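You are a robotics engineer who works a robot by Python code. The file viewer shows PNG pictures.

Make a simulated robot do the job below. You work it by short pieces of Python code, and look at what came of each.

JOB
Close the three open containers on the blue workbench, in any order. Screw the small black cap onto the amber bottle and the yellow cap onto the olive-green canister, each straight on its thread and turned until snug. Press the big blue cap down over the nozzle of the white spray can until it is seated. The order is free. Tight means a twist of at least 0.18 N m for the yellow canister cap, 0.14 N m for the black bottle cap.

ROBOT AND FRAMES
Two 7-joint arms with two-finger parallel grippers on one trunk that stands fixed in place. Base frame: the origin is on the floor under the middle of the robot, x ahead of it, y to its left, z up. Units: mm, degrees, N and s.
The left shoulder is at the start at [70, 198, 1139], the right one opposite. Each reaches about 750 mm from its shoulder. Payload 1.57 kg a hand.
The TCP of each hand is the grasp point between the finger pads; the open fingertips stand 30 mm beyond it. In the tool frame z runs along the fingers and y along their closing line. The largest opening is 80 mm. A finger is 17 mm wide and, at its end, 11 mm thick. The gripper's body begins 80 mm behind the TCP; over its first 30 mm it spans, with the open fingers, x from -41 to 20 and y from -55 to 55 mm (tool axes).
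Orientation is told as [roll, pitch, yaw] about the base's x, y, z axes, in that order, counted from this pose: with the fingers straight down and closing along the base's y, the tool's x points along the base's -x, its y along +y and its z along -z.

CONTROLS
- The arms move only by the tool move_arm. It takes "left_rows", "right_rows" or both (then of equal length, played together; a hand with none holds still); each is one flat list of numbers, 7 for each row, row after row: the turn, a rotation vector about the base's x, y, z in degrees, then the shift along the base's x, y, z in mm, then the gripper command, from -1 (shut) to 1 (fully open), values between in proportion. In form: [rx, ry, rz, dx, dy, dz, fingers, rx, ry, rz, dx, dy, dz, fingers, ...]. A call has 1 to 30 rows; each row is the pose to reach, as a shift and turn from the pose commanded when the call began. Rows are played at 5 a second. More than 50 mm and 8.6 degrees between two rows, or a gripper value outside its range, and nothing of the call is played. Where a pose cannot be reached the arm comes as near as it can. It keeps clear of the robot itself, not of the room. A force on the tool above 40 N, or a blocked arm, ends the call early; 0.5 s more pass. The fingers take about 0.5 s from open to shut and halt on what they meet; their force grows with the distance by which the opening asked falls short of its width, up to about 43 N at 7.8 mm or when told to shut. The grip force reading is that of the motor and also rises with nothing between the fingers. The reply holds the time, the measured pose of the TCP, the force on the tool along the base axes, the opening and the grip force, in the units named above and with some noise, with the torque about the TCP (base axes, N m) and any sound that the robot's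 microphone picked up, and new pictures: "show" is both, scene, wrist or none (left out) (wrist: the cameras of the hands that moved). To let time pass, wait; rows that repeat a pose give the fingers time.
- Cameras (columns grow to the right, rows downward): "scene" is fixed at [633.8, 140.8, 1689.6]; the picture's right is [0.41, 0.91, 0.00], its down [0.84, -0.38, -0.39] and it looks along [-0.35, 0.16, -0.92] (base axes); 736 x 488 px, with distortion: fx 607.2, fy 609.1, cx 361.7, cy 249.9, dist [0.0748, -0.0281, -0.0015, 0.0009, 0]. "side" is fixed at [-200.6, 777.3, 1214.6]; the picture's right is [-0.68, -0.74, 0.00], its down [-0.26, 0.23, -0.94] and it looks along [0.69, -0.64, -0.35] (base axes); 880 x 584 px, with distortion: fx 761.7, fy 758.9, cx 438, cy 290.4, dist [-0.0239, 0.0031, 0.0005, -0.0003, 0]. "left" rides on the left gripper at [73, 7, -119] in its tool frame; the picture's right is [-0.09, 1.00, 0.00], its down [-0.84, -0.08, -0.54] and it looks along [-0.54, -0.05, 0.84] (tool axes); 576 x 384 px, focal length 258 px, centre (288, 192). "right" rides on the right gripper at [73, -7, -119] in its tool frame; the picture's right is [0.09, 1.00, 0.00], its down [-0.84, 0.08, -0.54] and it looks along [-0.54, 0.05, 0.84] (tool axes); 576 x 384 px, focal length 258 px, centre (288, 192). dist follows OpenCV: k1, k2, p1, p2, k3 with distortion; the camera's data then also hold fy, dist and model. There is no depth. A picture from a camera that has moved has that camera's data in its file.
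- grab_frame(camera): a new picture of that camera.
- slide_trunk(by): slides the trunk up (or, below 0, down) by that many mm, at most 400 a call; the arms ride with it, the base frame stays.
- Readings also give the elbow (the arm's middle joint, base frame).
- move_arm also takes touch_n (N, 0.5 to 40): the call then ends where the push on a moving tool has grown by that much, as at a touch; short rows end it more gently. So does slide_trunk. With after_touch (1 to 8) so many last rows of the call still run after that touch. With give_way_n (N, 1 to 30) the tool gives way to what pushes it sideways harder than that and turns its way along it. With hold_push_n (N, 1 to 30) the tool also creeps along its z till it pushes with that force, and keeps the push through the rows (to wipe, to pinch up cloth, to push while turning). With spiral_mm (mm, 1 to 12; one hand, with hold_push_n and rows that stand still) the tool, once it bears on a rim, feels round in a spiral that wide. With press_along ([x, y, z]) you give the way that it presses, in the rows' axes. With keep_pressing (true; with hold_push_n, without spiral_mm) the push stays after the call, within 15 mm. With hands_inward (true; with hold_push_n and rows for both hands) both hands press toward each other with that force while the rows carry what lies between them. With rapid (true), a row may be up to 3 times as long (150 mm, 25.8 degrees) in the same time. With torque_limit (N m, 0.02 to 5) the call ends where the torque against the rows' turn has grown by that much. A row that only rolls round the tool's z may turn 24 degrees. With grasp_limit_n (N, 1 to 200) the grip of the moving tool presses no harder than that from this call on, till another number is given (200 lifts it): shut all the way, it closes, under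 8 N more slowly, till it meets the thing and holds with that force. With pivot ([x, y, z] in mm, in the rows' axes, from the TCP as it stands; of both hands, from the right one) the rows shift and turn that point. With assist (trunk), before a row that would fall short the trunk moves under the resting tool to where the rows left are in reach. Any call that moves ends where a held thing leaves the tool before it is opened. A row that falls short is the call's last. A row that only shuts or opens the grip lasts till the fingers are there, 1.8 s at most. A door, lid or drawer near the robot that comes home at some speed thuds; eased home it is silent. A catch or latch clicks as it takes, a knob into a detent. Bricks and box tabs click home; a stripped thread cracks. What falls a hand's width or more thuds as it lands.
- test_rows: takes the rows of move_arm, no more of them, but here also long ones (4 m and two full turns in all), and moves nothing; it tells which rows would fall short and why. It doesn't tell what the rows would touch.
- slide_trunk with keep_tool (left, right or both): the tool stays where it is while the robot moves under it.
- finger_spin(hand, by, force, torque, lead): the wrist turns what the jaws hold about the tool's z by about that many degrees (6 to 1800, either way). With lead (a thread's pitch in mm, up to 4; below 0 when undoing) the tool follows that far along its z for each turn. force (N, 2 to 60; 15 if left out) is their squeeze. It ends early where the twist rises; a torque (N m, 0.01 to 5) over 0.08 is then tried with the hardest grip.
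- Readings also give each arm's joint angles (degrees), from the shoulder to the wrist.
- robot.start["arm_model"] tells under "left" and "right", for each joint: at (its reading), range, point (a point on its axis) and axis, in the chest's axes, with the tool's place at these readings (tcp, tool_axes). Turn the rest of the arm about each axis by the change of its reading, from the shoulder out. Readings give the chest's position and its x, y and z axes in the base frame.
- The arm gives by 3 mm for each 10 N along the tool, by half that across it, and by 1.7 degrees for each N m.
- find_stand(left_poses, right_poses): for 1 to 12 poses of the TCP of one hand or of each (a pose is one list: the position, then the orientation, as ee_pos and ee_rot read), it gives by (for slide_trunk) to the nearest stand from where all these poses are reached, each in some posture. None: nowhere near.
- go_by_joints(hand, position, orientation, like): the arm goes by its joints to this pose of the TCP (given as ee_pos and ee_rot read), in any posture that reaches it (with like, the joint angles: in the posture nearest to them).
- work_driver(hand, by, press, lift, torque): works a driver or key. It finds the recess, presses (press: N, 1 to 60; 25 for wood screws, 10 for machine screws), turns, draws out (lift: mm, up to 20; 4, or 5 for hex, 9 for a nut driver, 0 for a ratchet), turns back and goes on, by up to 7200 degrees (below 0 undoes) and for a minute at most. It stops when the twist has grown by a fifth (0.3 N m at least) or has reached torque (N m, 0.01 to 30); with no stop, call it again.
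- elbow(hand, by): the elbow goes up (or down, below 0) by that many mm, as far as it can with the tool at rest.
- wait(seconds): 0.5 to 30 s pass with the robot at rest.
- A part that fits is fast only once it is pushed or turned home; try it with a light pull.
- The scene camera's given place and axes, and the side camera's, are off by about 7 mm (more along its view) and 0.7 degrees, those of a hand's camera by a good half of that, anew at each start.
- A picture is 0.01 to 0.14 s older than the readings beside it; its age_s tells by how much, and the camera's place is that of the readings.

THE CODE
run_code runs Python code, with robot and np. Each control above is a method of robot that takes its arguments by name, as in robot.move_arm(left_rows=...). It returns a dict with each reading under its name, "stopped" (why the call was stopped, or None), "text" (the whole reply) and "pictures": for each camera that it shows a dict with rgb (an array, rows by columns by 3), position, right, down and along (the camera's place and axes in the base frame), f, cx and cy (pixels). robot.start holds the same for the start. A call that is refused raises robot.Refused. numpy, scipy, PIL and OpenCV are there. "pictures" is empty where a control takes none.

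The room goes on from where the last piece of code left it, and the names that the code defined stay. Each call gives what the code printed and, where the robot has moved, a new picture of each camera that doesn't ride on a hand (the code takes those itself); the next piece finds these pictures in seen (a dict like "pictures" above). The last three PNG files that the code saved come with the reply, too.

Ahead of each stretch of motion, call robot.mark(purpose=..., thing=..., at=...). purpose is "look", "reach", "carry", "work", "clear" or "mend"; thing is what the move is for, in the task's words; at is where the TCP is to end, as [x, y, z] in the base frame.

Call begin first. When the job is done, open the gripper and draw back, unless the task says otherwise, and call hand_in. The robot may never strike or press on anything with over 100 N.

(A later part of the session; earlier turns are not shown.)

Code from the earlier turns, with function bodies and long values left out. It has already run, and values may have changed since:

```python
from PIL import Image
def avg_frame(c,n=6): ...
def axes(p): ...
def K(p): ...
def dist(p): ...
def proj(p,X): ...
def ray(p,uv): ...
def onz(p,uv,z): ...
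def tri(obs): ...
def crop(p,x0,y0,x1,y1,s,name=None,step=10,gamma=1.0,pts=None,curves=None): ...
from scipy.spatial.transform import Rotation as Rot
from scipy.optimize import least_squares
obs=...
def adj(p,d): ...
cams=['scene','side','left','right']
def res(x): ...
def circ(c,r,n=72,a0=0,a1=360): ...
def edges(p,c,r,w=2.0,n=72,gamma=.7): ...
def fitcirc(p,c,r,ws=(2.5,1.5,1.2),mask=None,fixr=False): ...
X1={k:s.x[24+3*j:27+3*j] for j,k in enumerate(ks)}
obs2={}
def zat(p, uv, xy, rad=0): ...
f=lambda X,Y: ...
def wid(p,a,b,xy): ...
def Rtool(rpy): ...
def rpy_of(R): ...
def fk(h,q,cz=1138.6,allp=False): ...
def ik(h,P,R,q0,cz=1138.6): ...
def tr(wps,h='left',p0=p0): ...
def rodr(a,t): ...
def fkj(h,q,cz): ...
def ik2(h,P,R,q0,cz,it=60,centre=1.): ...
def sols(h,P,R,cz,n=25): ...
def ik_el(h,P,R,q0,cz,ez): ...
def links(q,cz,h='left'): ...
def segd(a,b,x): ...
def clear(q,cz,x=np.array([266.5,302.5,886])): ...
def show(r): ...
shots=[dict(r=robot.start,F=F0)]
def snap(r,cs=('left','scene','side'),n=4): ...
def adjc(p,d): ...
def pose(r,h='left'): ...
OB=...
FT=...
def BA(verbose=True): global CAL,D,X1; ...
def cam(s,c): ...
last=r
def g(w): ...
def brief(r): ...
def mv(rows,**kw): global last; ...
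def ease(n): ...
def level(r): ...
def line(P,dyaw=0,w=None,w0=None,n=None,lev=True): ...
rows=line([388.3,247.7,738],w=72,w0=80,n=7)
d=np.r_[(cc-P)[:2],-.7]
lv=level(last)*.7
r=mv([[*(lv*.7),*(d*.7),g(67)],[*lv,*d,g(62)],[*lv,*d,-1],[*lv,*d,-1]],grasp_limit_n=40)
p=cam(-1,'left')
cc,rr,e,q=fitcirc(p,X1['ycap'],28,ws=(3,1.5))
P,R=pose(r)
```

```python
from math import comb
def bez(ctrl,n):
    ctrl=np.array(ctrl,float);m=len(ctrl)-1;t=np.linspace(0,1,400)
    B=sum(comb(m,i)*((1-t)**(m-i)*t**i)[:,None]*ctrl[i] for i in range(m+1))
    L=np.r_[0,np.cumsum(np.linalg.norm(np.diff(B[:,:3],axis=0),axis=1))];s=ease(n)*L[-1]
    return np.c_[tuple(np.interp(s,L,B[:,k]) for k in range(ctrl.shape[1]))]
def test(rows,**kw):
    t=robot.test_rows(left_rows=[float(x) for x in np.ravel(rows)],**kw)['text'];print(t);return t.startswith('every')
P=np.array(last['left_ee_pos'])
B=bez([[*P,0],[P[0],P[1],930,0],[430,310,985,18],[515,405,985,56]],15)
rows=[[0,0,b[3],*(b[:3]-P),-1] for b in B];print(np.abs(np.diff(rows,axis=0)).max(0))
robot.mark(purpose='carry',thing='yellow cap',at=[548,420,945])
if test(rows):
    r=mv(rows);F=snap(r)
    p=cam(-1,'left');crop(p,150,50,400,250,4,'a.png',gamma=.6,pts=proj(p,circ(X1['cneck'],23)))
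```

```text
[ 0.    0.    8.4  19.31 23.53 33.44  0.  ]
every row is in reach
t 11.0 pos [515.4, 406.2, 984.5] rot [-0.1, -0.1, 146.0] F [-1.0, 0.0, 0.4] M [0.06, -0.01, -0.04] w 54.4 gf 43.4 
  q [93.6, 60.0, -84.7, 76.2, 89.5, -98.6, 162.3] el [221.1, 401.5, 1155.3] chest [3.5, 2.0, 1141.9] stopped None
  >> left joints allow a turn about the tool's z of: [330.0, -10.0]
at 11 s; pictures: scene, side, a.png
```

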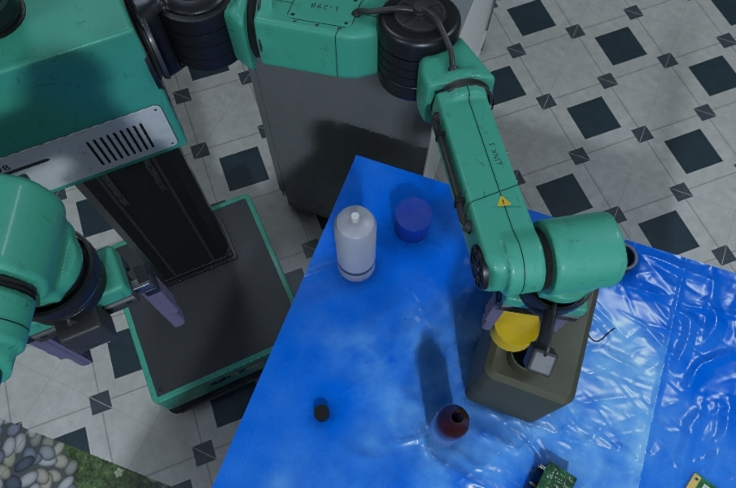

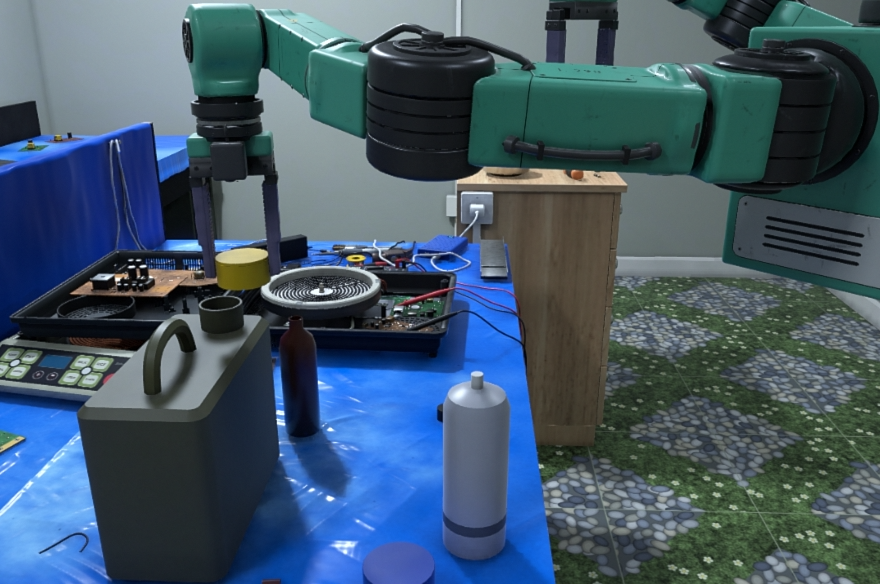

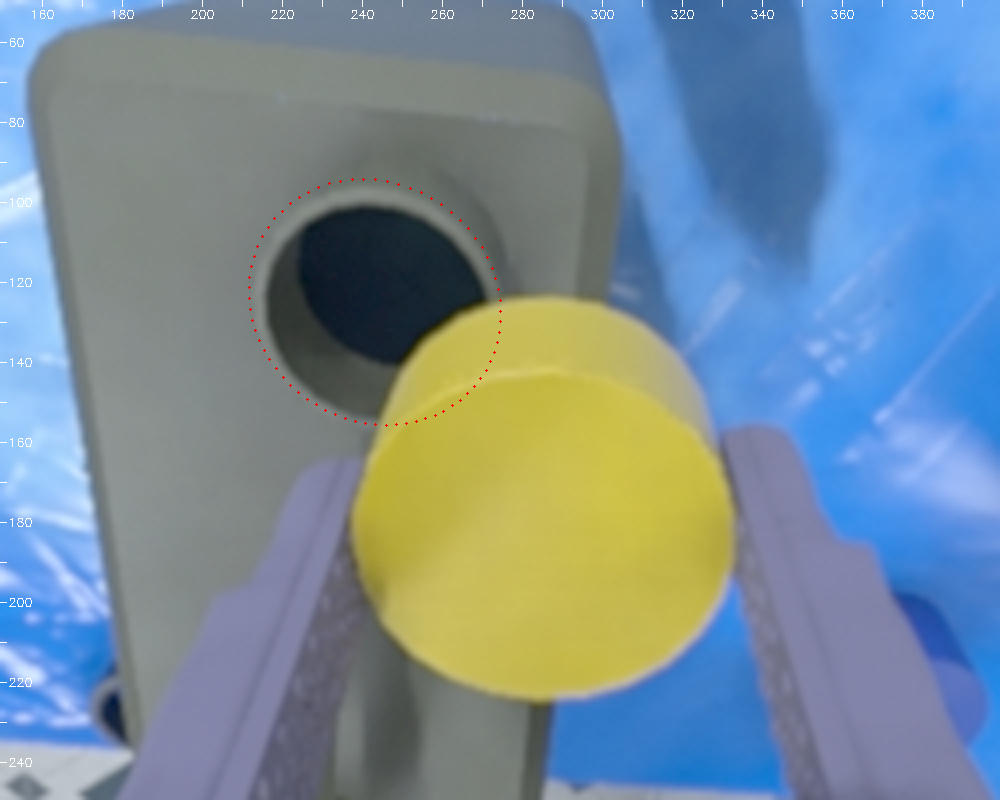

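```python
si=len(shots)-1;P,R=pose(last)
p=cam(si,'left')
m=lambda e:np.linalg.norm(e-[287,165],axis=1)>46
cc,rr,e,q=fitcirc(p,X1['cneck']+[-1,0.5,0],20.5,ws=(2,1.5,1.2),mask=m);print('neck',cc,rr,q,proj(p,cc),len(e));uvn=proj(p,cc)[0]
a=crop(p,200,85,290,175,6,gamma=.6,pts=proj(p,circ(cc,rr)))
capt=P+R@[0,0,10.9];print('cap top by kinematics',capt)
ims=[a];uvs={}
for c in('side','scene'):
    p=cam(si,c);u=proj(p,capt)[0].astype(int)
    m=None if c=='side' else (lambda e:(e[:,1]>u[1]-3)|(e[:,0]<u[0]-12))
    c2,r2,e,q=fitcirc(p,capt,27.7,ws=(2,1.2,1),mask=m);print(c,c2,r2,q,proj(p,c2),proj(p,capt));uvs[c]=proj(p,c2)[0]
    ims.append(crop(p,u[0]-45,u[1]-35,u[0]+45,u[1]+55,6,gamma=.6,pts=np.r_[proj(p,circ(capt,27.6,36)),proj(p,circ(capt-[0,0,27.5],27.6,36))]))
Image.fromarray(np.hstack(ims)).save('a.png')
crop(cam(si,'left'),0,0,576,384,2,'b.png',gamma=.6,step=20,pts=np.r_[proj(cam(si,'left'),circ(X1['bneck'],8.5,12)),proj(cam(si,'left'),circ(X1['noz'],6,12))])
```

```text
neck [546.32 420.68 914.4 ] 20.42037028991837 0.08816416494446658 [[243.97 129.28]] 49
cap top by kinematics [515.39 406.23 973.6 ]
side [518.41 405.06 973.6 ] 27.576425859450488 0.19702460394741406 [[241.38 255.32]] [[241.81 256.17]]
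scene [516.96 405.43 973.6 ] 27.362687632137465 0.2947985588132549 [[516.88 322.8 ]] [[516.78 321.4 ]]
at 11 s; pictures: a.png, b.png
```

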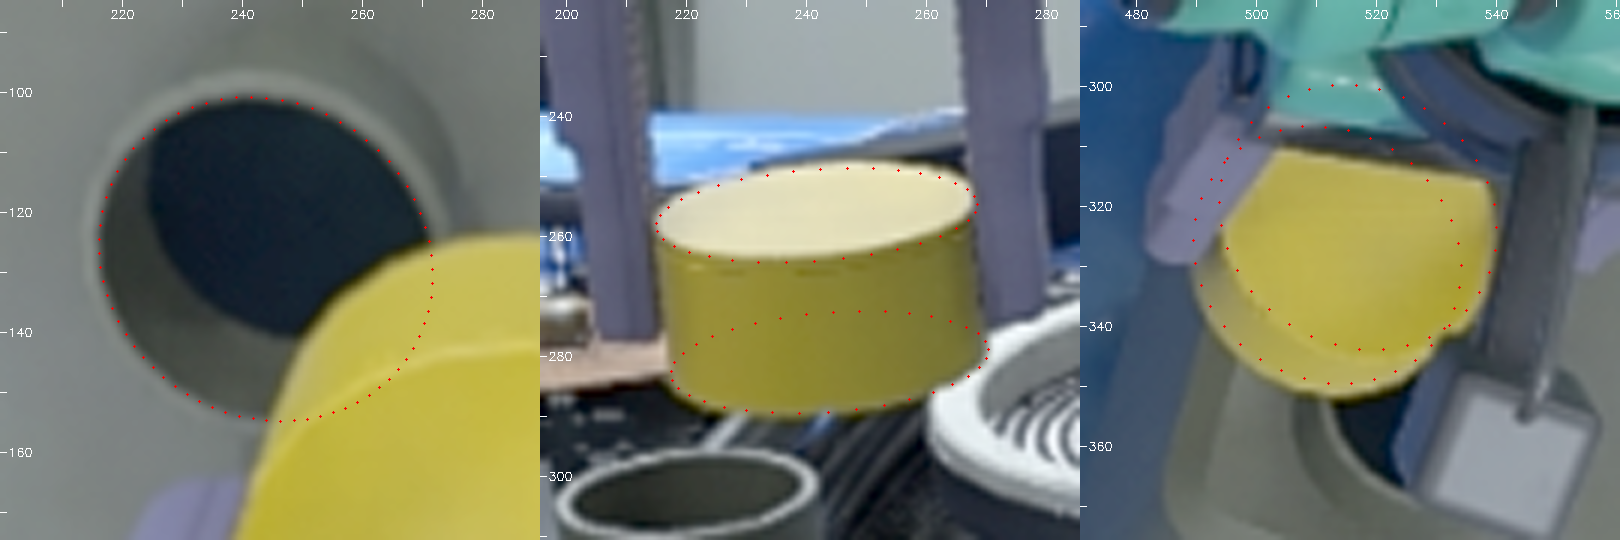

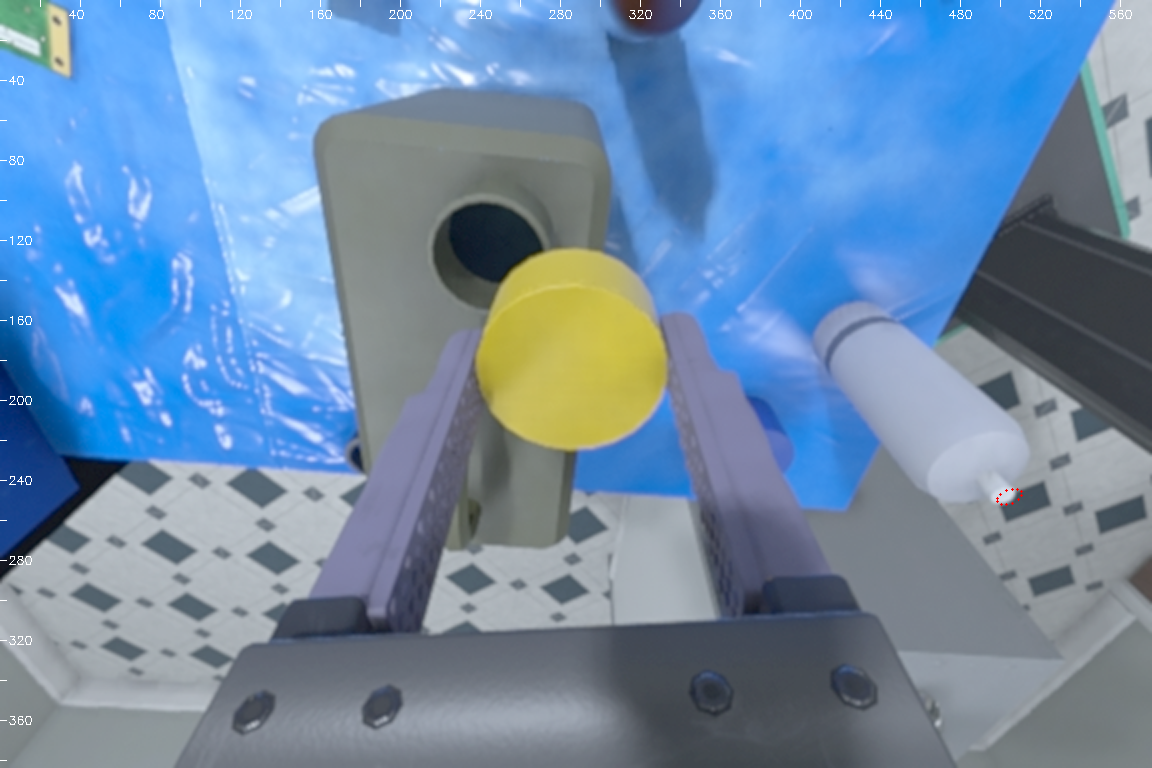

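```python
OB.append((si,'left','cneck',uvn,.4))
T=np.array([546.3,420.7]);P=np.array(last['left_ee_pos'])
B=bez([[*P,0],[*T,982,10],[*T,958,11]],5)
rows=[[0,0,b[3],*(b[:3]-P),-1] for b in B]
if test(rows):
    r=mv(rows)
    d=T-r['left_ee_pos'][:2];lv=level(r)*.6;print(d,lv)
    if np.linalg.norm(d)<3:
        rows=[[*lv,*(d*.8),-z,-1] for z in np.arange(2,33,2.)]
        r=mv(rows,touch_n=4)
    F=snap(r)
    a=crop(F['side'],175,250,275,350,6,gamma=.6);b=crop(F['left'],210,90,360,240,4,gamma=.6);Image.fromarray(np.hstack([a,b])).save('a.png')
```

```text
every row is in reach
t 12.4 pos [546.1, 420.3, 957.1] rot [-0.1, -0.3, 156.7] F [-0.6, -0.5, -0.1] M [0.02, -0.01, 0.0] w 54.4 gf 42.9 
  q [94.6, 50.3, -91.1, 58.1, 90.9, -93.7, 164.6] el [252.7, 371.7, 1150.8] chest [3.5, 1.0, 1138.7] stopped None
  >> left joints allow a turn about the tool's z of: [330.0, 0.0]
[0.2 0.4] [-0.13 -0.14 -0.  ]
t 16.0 pos [546.6, 419.5, 933.1] rot [-0.3, 0.0, 157.2] F [0.1, -1.1, 0.4] M [0.04, -0.03, 0.04] w 54.4 gf 43.1 
  q [91.2, 50.7, -90.8, 58.7, 90.2, -90.3, 165.3] el [250.3, 372.9, 1141.1] chest [3.3, 0.6, 1137.6] stopped stopped in row 16 (left hand): the force on the tool changed by as much as was asked; the commanded pose now lies on the row's line, as far along as the tool got
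  >> left joints allow a turn about the tool's z of: [330.0, 0.0]
  >> stopped in row 16 (left hand): the force on the tool changed by as much as was asked; the commanded pose now lies on the row's line, as far along as the tool got
at 16 s; pictures: scene, side, a.png
```

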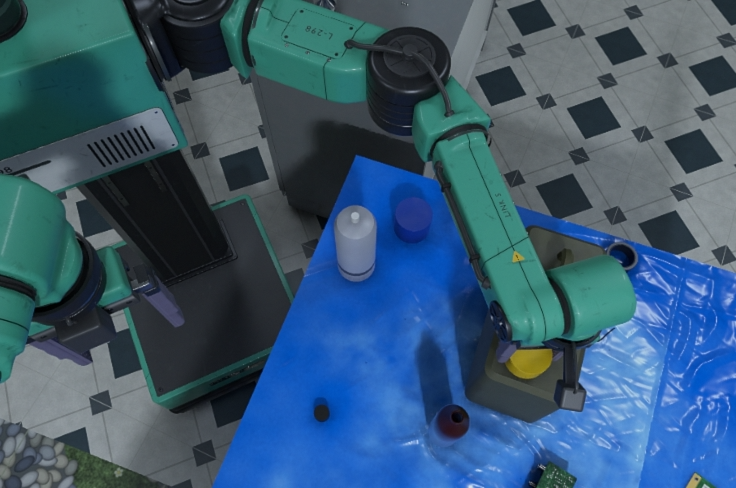

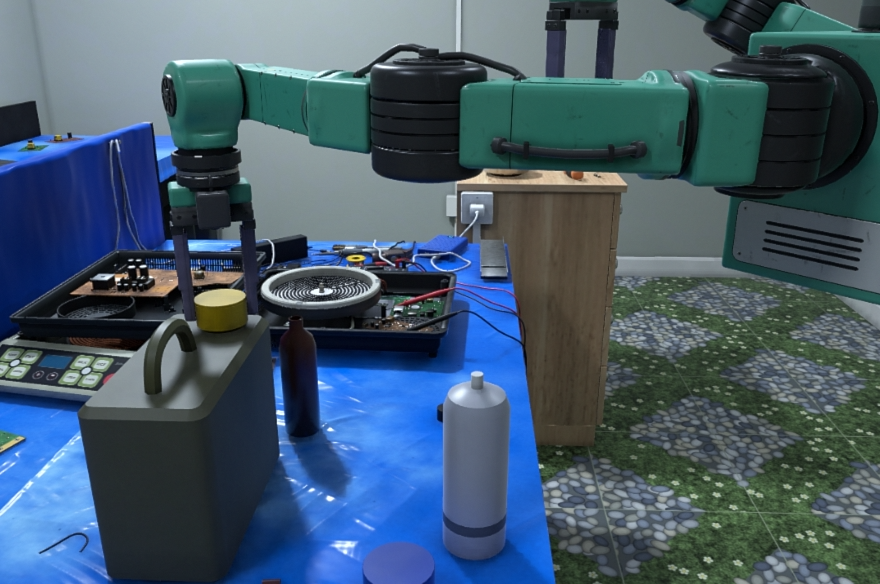

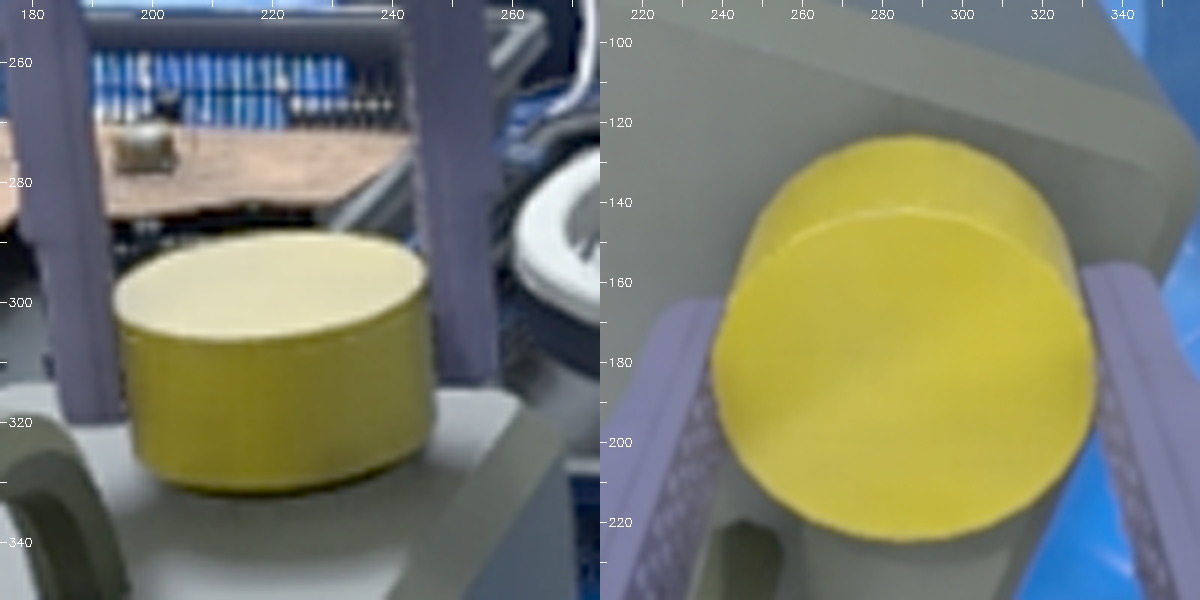

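```python
robot.mark(purpose='work',thing='yellow cap',at=[546.5,420,929])
a=np.cumsum([5,10]+[12]*18+[9])
rows=[[0,0,-x,0,.5*min(1,x/30),0,-1] for x in a]
r=mv(rows,hold_push_n=6,torque_limit=0.12)
```

```text
t 20.6 pos [546.5, 419.5, 929.5] rot [-0.4, -0.1, -82.7] F [0.5, -1.9, 3.9] M [-0.04, 0.34, 0.02] w 54.4 gf 43.3 
  q [85.1, 49.7, -80.0, 57.4, 84.1, -93.8, -75.5] el [251.1, 371.5, 1125.4] chest [3.0, 0.3, 1137.7] stopped None
  >> left joints allow a turn about the tool's z of: [90.0, -250.0]
at 21 s; pictures: scene, side
```

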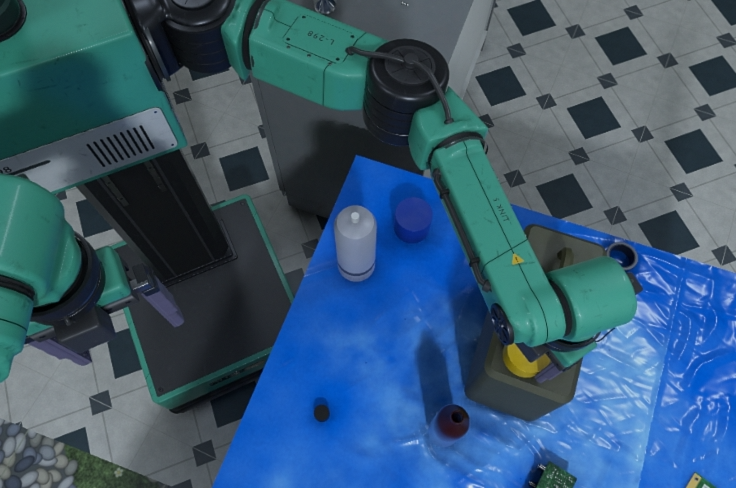

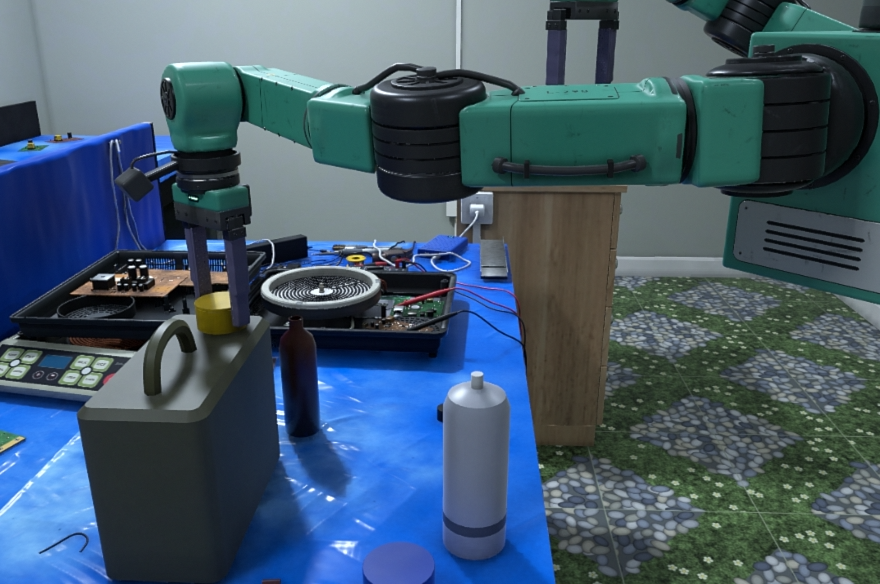

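```python
a=np.cumsum([4]+[6]*14)
rows=[[0,0,-x,0,0,0,-1] for x in a]
r=mv(rows,hold_push_n=8,torque_limit=0.2)
F=snap(r)
a=crop(F['side'],175,250,275,350,6,gamma=.6);b=crop(F['left'],210,90,360,240,4,gamma=.6);Image.fromarray(np.hstack([a,b])).save('a.png')
```

```text
t 22.1 pos [548.4, 420.6, 928.7] rot [-0.6, 0.0, -101.9] F [1.9, 0.4, 3.0] M [0.03, 0.02, -0.06] w 54.6 gf 42.4 
  q [84.7, 49.2, -79.2, 56.6, 83.3, -94.1, -95.1] el [256.3, 367.1, 1122.7] chest [3.6, 0.8, 1137.6] stopped stopped in row 5 (left hand): the torque grew by the amount asked; the commanded pose is now the measured one
  >> left joints allow a turn about the tool's z of: [70.0, -270.0]
  >> stopped in row 5 (left hand): the torque grew by the amount asked; the commanded pose is now the measured one
at 22 s; pictures: scene, side, a.png
```

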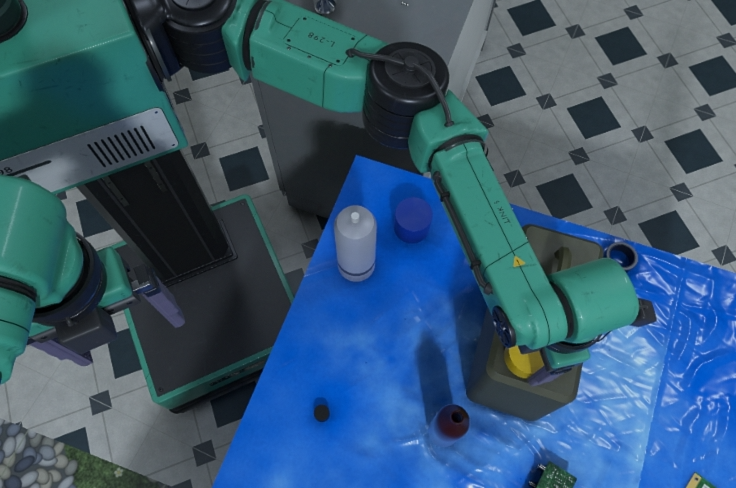

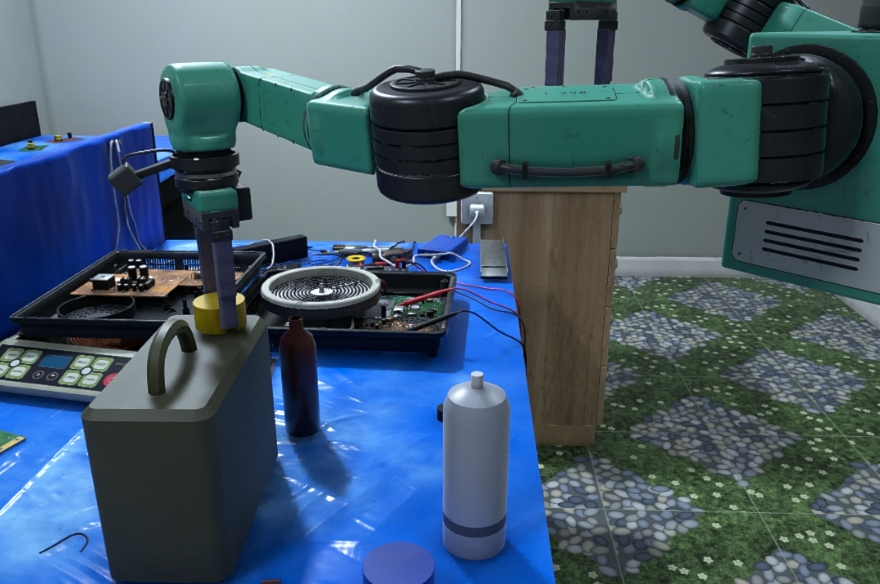

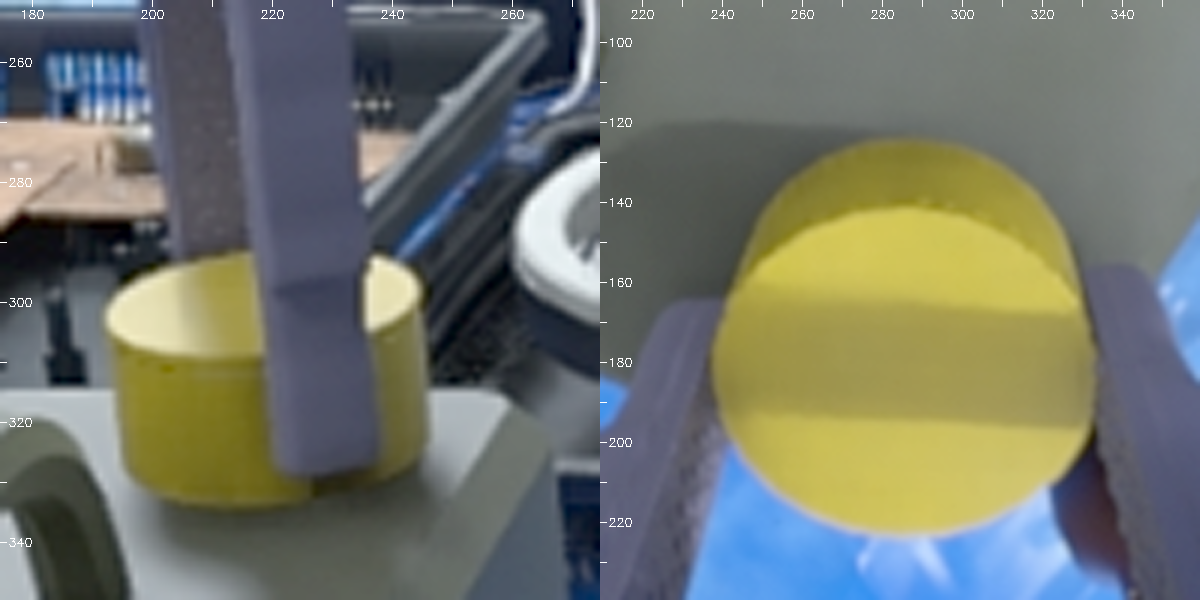

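```python
a=[0,0,0.5,1.2,2,3,4,5,6,7,8,8,8]
rows=[[0.3*min(1,i/3),0,-x,0,0,0,-1] for i,x in enumerate(a)]
r=mv(rows,hold_push_n=22,torque_limit=0.36)
```

```text
t 24.8 pos [547.1, 420.1, 929.8] rot [-0.3, 0.3, -109.4] F [3.0, 2.1, 22.0] M [-0.05, 0.29, 0.33] w 54.7 gf 42.6 
  q [84.3, 48.8, -78.9, 56.0, 82.8, -93.8, -102.7] el [256.3, 368.6, 1127.2] chest [1.9, -0.5, 1138.2] stopped None
  >> left joints allow a turn about the tool's z of: [70.0, -270.0]
at 25 s; pictures: scene, side
```

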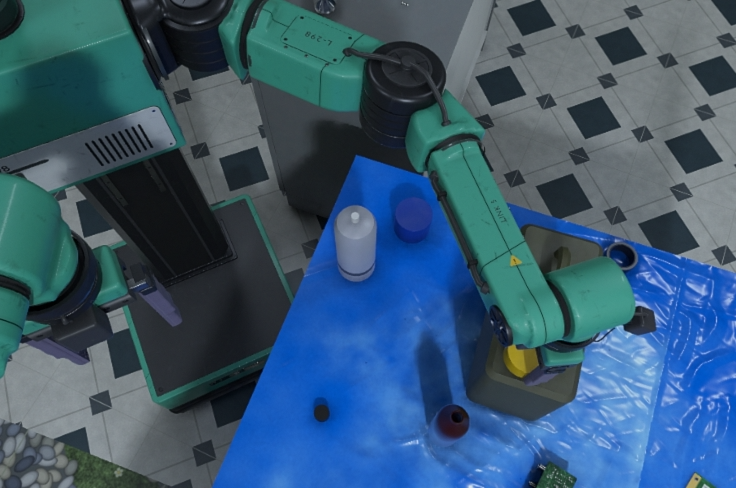

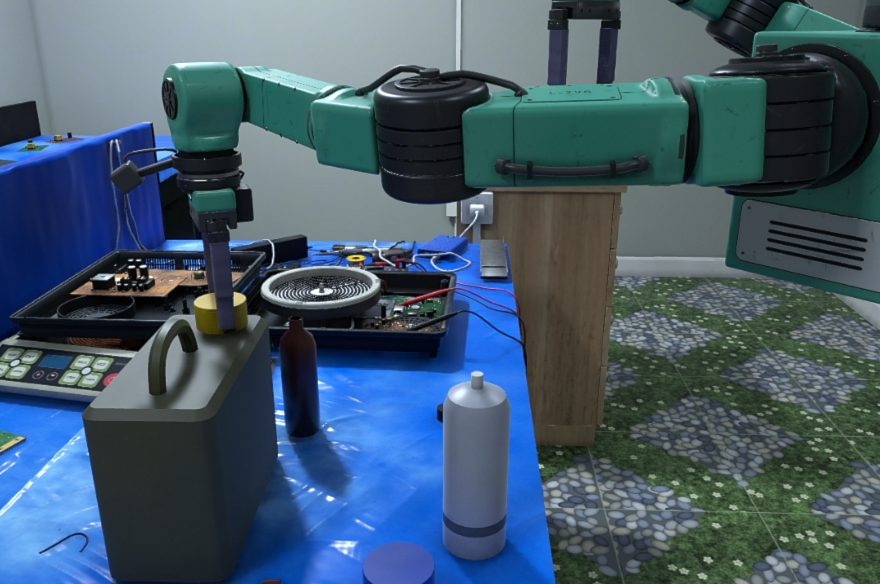

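```python
P=np.array(last['left_ee_pos'])
robot.mark(purpose='clear',thing='yellow cap',at=[547,420,965])
r=mv([[0,0,0.5,0,0,2.5,g(66)],[0,0,0.5,0,0,3,g(66)],[0,0,0.5,0,0,4,g(66)],[0,0,0.5,0,0,12,g(66)],[0,0,0.5,0,0,27,g(66)],[0,0,0.5,0,0,42,g(66)]])
P=np.array(last['left_ee_pos']);n=15
B=bez([P,[P[0]-10,P[1]-45,995],[490,215,950],[473,149,870],[473,149,792]],n)
dy=100-last['left_ee_rot'][2];s=ease(n)
rows=[[0,0,dy*s[i],*(B[i]-P),g(66-22*s[i])] for i in range(n)]
print(np.c_[B,dy*s].round())
q=np.array(last['left_joint angles'])
for i in range(n):
    q,e,pts=ik2('left',B[i],Rtool([0,0,last['left_ee_rot'][2]+dy*s[i]]),q,1138,it=15,centre=0);print(q.round(),pts[3].round(),clear(q,1138),clear(q,1138,np.array([390,58,1102])))
test(rows)
```

```text
t 27.0 pos [546.9, 420.8, 961.6] rot [-0.9, 0.2, -109.6] F [0.1, -0.8, -0.7] M [0.0, 0.04, -0.03] w 65.4 gf 0.1 
  q [87.6, 48.8, -77.6, 56.7, 82.3, -98.5, -102.4] el [256.3, 369.9, 1133.9] chest [3.0, 1.4, 1137.8] stopped None
  >> left joints allow a turn about the tool's z of: [70.0, -270.0]
[[546. 417. 964.   3.]
 [543. 405. 969.  10.]
 [538. 385. 972.  22.]
 [531. 360. 971.  37.]
 [523. 330. 965.  54.]
 [514. 298. 956.  74.]
 [505. 266. 942.  94.]
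 [496. 235. 924. 115.]
 [489. 206. 903. 136.]
 [482. 183. 879. 155.]
 [477. 165. 854. 173.]
 [475. 155. 830. 188.]
 [473. 150. 810. 199.]
 [473. 149. 797. 207.]
 [473. 149. 792. 210.]]
[  88.   49.  -77.   57.   83.  -98. -100.] [ 255.  369. 1136.] [257. 259. 285. 400. 341.] [321. 331. 323. 344. 391.]
[ 87.  51. -77.  62.  83. -99. -89.] [ 250.  373. 1136.] [258. 261. 285. 398. 337.] [325. 332. 318. 332. 379.]
[  87.   53.  -76.   69.   84. -100.  -72.] [ 244.  379. 1135.] [259. 261. 283. 392. 329.] [329. 331. 305. 313. 359.]
[  85.   54.  -75.   77.   85. -100.  -51.] [ 239.  384. 1132.] [258. 260. 278. 382. 317.] [332. 327. 285. 287. 333.]
[  84.   55.  -74.   84.   85. -100.  -27.] [ 235.  387. 1128.] [256. 258. 271. 370. 303.] [334. 320. 256. 256. 303.]
[ 82.  56. -74.  91.  86. -99.  -1.] [ 234.  388. 1123.] [252. 253. 262. 357. 289.] [334. 311. 223. 223. 271.]
[ 80.  55. -75.  97.  85. -98.  25.] [ 235.  386. 1116.] [246. 244. 251. 343. 277.] [333. 299. 189. 189. 238.]
[ 78.  53. -75. 101.  84. -96.  52.] [ 239.  382. 1108.] [237. 233. 238. 330. 267.] [330. 285. 155. 155. 206.]
[ 75.  51. -77. 104.  81. -94.  77.] [ 244.  375. 1099.] [226. 219. 222. 317. 261.] [326. 272. 125. 125. 178.]
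[ 72.  49. -78. 105.  78. -92. 101.] [ 249.  367. 1087.] [212. 203. 206. 305. 257.] [321. 260. 103. 103. 156.]
[ 69.  46. -79. 105.  75. -89. 120.] [ 252.  359. 1075.] [198. 187. 189. 294. 256.] [317. 251.  94.  94. 144.]
[ 66.  44. -80. 104.  72. -87. 136.] [ 253.  353. 1063.] [184. 172. 174. 284. 256.] [313. 246.  98.  98. 143.]
[ 64.  43. -81. 102.  70. -85. 148.] [ 253.  348. 1053.] [174. 159. 161. 276. 257.] [311. 245. 109. 109. 149.]
[ 62.  42. -81. 101.  68. -84. 155.] [ 253.  345. 1047.] [167. 151. 153. 271. 257.] [310. 246. 118. 118. 156.]
[ 62.  42. -81. 100.  67. -84. 158.] [ 252.  344. 1045.] [165. 148. 150. 269. 257.] [310. 247. 122. 122. 159.]
every row is in reach
at 27 s; pictures: scene, side
```

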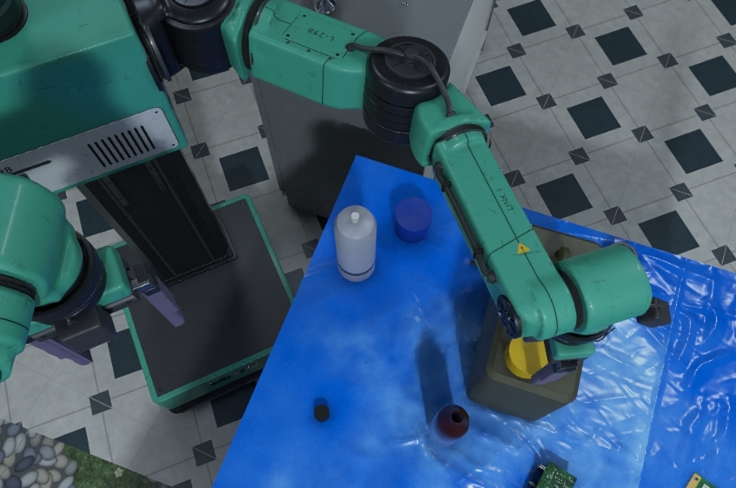

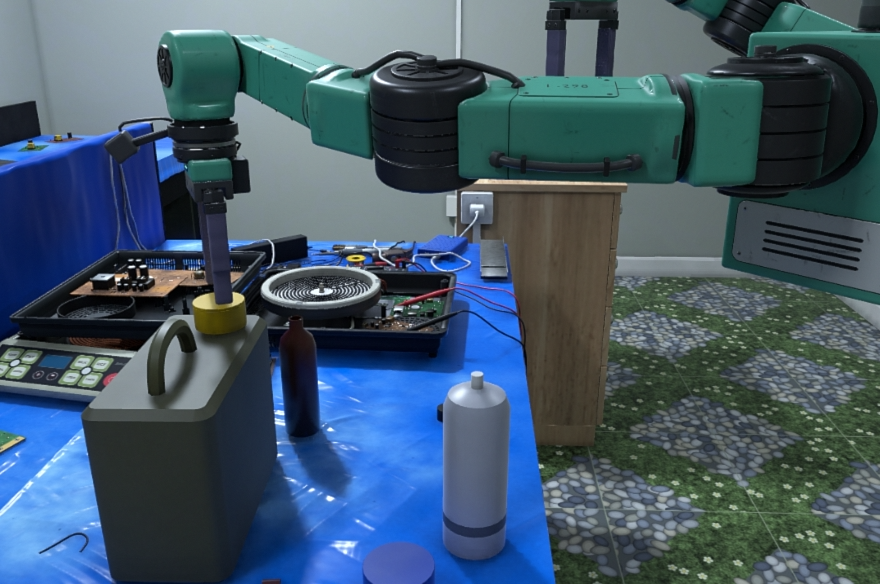

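```python
def rv(dy,lv):
    v=(Rot.from_rotvec([0,0,np.radians(dy)])*Rot.from_rotvec(np.radians(lv))).as_rotvec();a=np.linalg.norm(v)
    if a>1e-6 and abs(dy)>90 and v[2]*dy<0: v=-v/a*(2*np.pi-a)
    return np.degrees(v)
B=bez([P,[535,360,990],[488,250,925],[476,175,830],[473,149,785]],n)
lv=level(last)
rows=[[*rv(dy*s[i],lv*s[i]),*(B[i]-P),g(66-22*s[i])] for i in range(n)]
q=np.array(last['left_joint angles']);mins=[]
for i in range(n):
    q,e,pts=ik2('left',B[i],Rtool([0,0,last['left_ee_rot'][2]+dy*s[i]]),q,1138,it=15,centre=0);mins.append([*B[i],clear(q,1138).min(),clear(q,1138,np.array([390,58,1102])).min()])
print(np.round(mins))
robot.mark(purpose='reach',thing='small black cap',at=[473,149,733])
if test(rows):
    r=mv(rows);F=snap(r)
    p=cam(-1,'left');crop(p,240,100,340,180,10,'a.png',gamma=.6,pts=np.r_[proj(p,circ(X1['kcap'],12,36)),proj(p,circ([*X1['kcap'][:2],700],12,18))])
```

```text
[[546. 417. 963. 257. 321.]
 [543. 405. 967. 257. 317.]
 [538. 386. 968. 258. 305.]
 [531. 362. 964. 257. 285.]
 [522. 336. 955. 254. 258.]
 [513. 307. 941. 248. 227.]
 [504. 279. 923. 238. 195.]
 [496. 252. 902. 225. 167.]
 [489. 227. 880. 209. 142.]
 [483. 204. 857. 193. 125.]
 [479. 185. 835. 177. 117.]
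 [476. 169. 815. 163. 117.]
 [474. 158. 799. 153. 121.]
 [473. 151. 789. 145. 125.]
 [473. 149. 785. 143. 127.]]
every row is in reach
Traceback (most recent call last):
  File "code22", line 15, in <module>
    r=mv(rows);F=snap(r)
  File "code13", line 11, in mv
    last=robot.move_arm(left_rows=[float(x) for x in np.ravel(rows)],**kw);brief(last);return last
Refused: row 3 steps farther than a row can; nothing moved
at 27 s; pictures: scene, side
```

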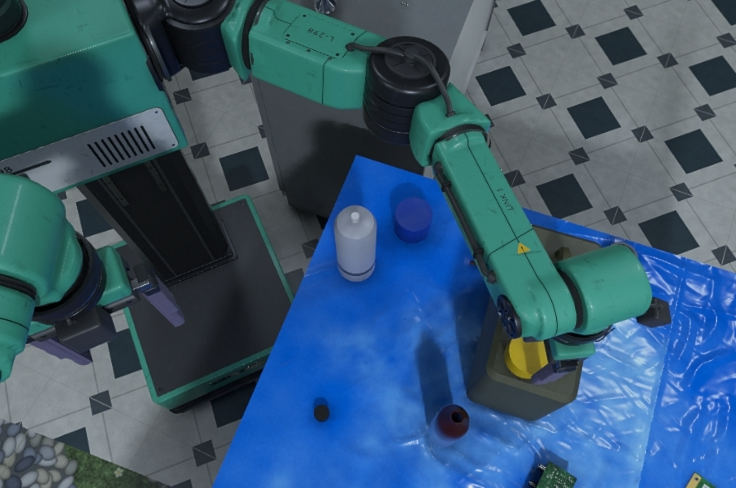

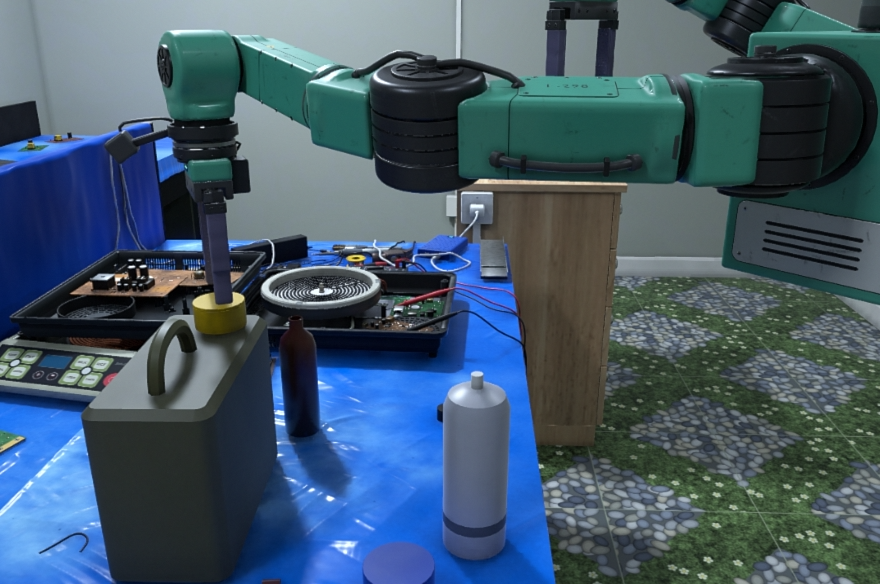

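```python
def trap(n):
    w=np.ones(n);w[0]=w[-1]=.5;return np.cumsum(w)/w.sum()
n=26;s=trap(n)
B=bez([P,[535,360,990],[488,250,925],[476,175,830],[473,149,785]],n)
rows=[[*rv(dy*s[i],lv*s[i]),*(B[i]-P),g(66-22*ease(n)[i])] for i in range(n)]
print(np.linalg.norm(np.diff(np.array(rows)[:,:3],axis=0),axis=1).max())
if test(rows):
    r=mv(rows);F=snap(r)
    p=cam(-1,'left');crop(p,240,100,340,180,10,'a.png',gamma=.6,pts=np.r_[proj(p,circ(X1['kcap'],12,36)),proj(p,circ([*X1['kcap'][:2],700],12,18))])
```

```text
8.384943162302166
every row is in reach
t 32.7 pos [471.7, 146.7, 784.0] rot [0.3, 0.0, 99.9] F [-0.1, 0.0, 0.3] M [-0.04, 0.01, 0.0] w 45.4 gf 0.0 
  q [60.2, 41.4, -80.6, 100.0, 66.4, -83.5, 158.0] el [250.8, 343.3, 1035.7] chest [3.2, 0.1, 1136.9] stopped None
  >> left joints allow a turn about the tool's z of: [330.0, -60.0]
at 33 s; pictures: scene, side, a.png
```

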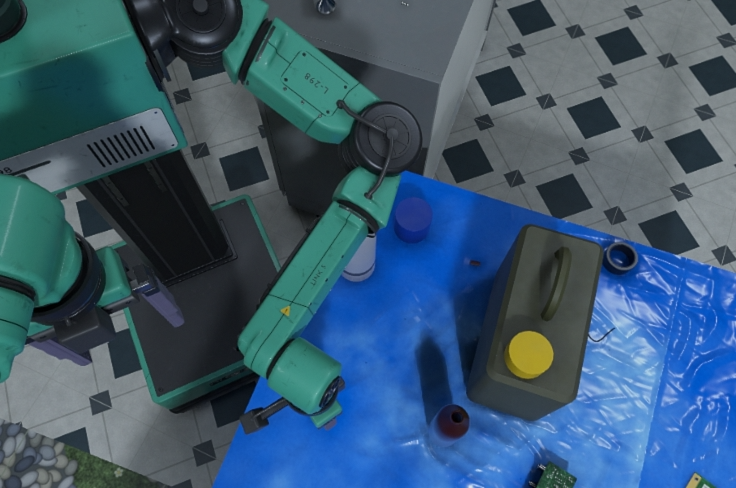

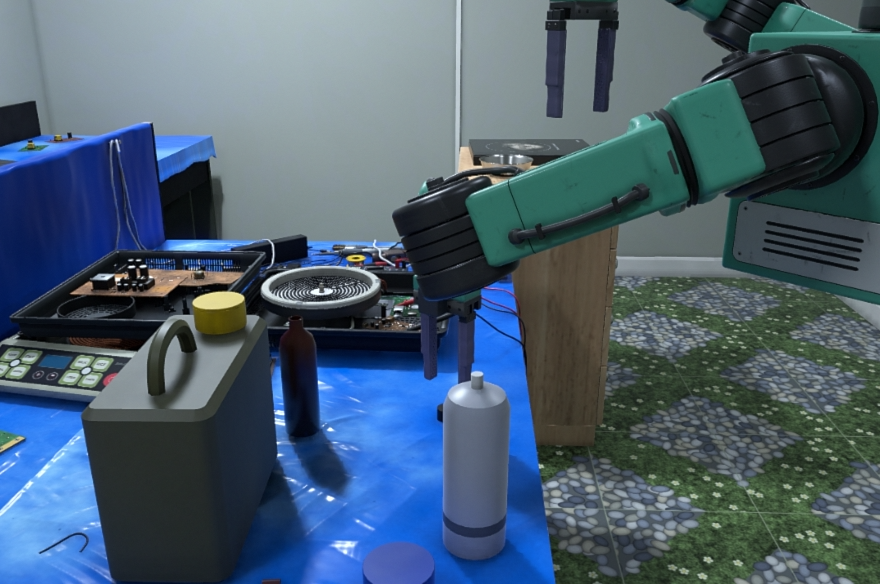

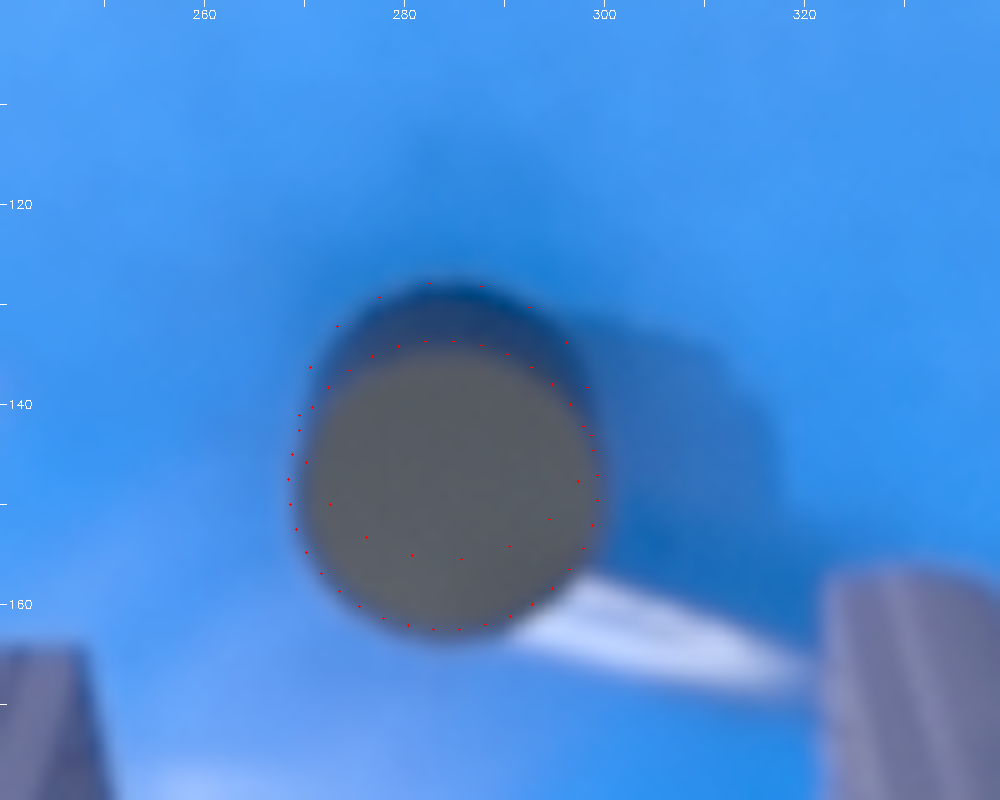

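```python
r=mv(line([472.7,148.8,733.2],w=38,w0=44,n=5))
F=snap(r);P,R=pose(r)
p=cam(-1,'left');cc,rr,e,q=fitcirc(p,[472.7,148.8,715.3],12,ws=(3,1.5,1.2));print(cc,rr,q,proj(p,cc),(cc-P)@R)
crop(p,235,135,335,215,10,'a.png',gamma=.6,pts=np.r_[proj(p,circ(cc,rr,36)),proj(p,circ([*cc[:2],700],rr,36))])
```

```text
t 34.6 pos [474.0, 151.1, 733.3] rot [0.1, 0.3, 99.9] F [0.4, -0.5, -0.4] M [-0.02, -0.02, -0.05] w 38.5 gf 0.0 
  q [55.6, 38.3, -82.6, 92.4, 62.3, -77.0, 155.4] el [248.9, 330.4, 1018.0] chest [3.0, 0.1, 1136.9] stopped None
  >> left joints allow a turn about the tool's z of: [330.0, -20.0]
[473.69 148.6  715.3 ] 11.86399884387334 0.10634269368210715 [[285.55 179.88]] [ 2.32  0.7  18.01]
at 35 s; pictures: scene, side, a.png
```

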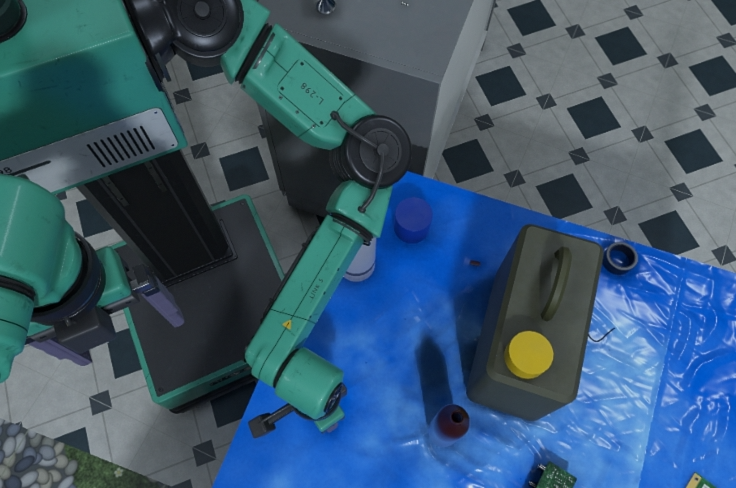

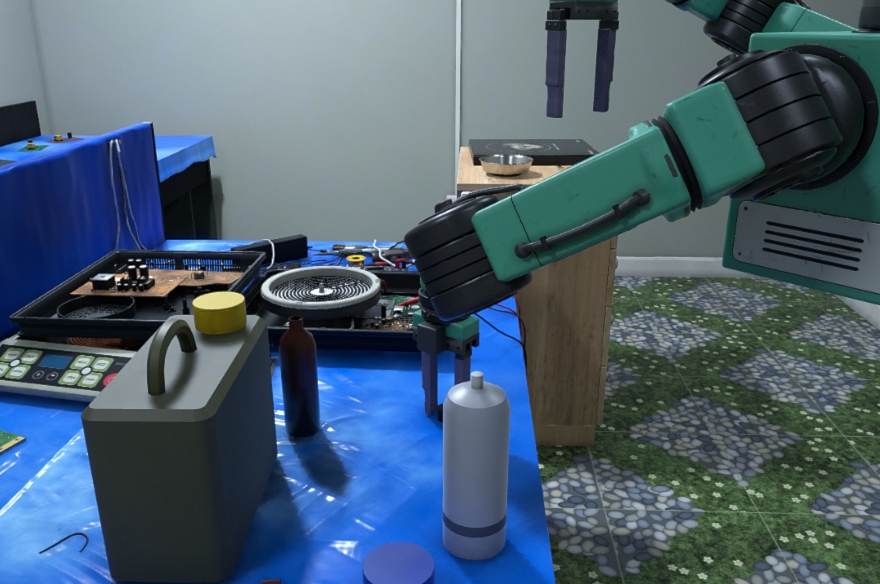

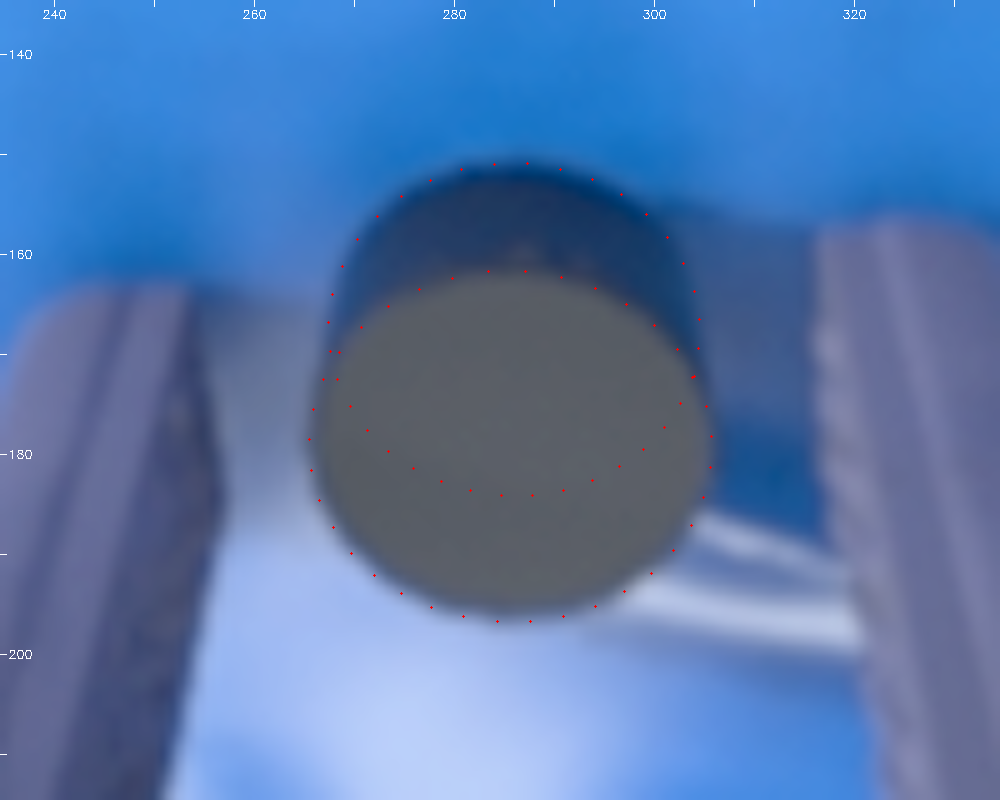

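```python
d=np.array([-.3,-2.3,-.5]);lv=level(last)*.5
r=mv([[*(lv*.7),*(d*.7),g(34)],[*lv,*d,g(30)]])
F=snap(r,('left',));P,R=pose(r)
p=cam(-1,'left');cc,rr,e,q=fitcirc(p,[473.5,148.7,715.3],12,ws=(3,1.5,1.2));off=(cc-P)@R;print(cc,rr,q,off)
if np.linalg.norm(off[:2])<1.6:
    d=np.r_[(cc-P)[:2]*.7,0] if abs(off[0])>.4 else np.zeros(3)
    r=mv([[0,0,0,*d,-1],[0,0,0,*d,-1]],grasp_limit_n=35)
    F=snap(r);P,R=pose(r)
    p=cam(-1,'left');cc,rr,e,q=fitcirc(p,[*P[:2],715.3],12,ws=(2,1.5,1.2));off=(cc-P)@R;print(cc,rr,q,off)
crop(p,235,135,335,215,10,'a.png',gamma=.6,pts=np.r_[proj(p,circ(cc,rr,36)),proj(p,circ([*cc[:2],700],rr,36))])
```

```text
t 35.3 pos [473.7, 148.1, 732.6] rot [0.0, 0.0, 99.9] F [0.3, 0.8, 0.5] M [-0.03, 0.0, -0.02] w 29.4 gf 0.1 
  q [55.7, 37.9, -82.7, 92.5, 62.0, -77.3, 155.9] el [249.0, 329.6, 1021.0] chest [3.0, 0.1, 1136.9] stopped None
  >> left joints allow a turn about the tool's z of: [330.0, -20.0]
[473.89 149.95 715.3 ] 12.07704403645406 0.10562428588328923 [-1.79 -0.51 17.3 ]
at 35 s; pictures: scene, side, a.png
```

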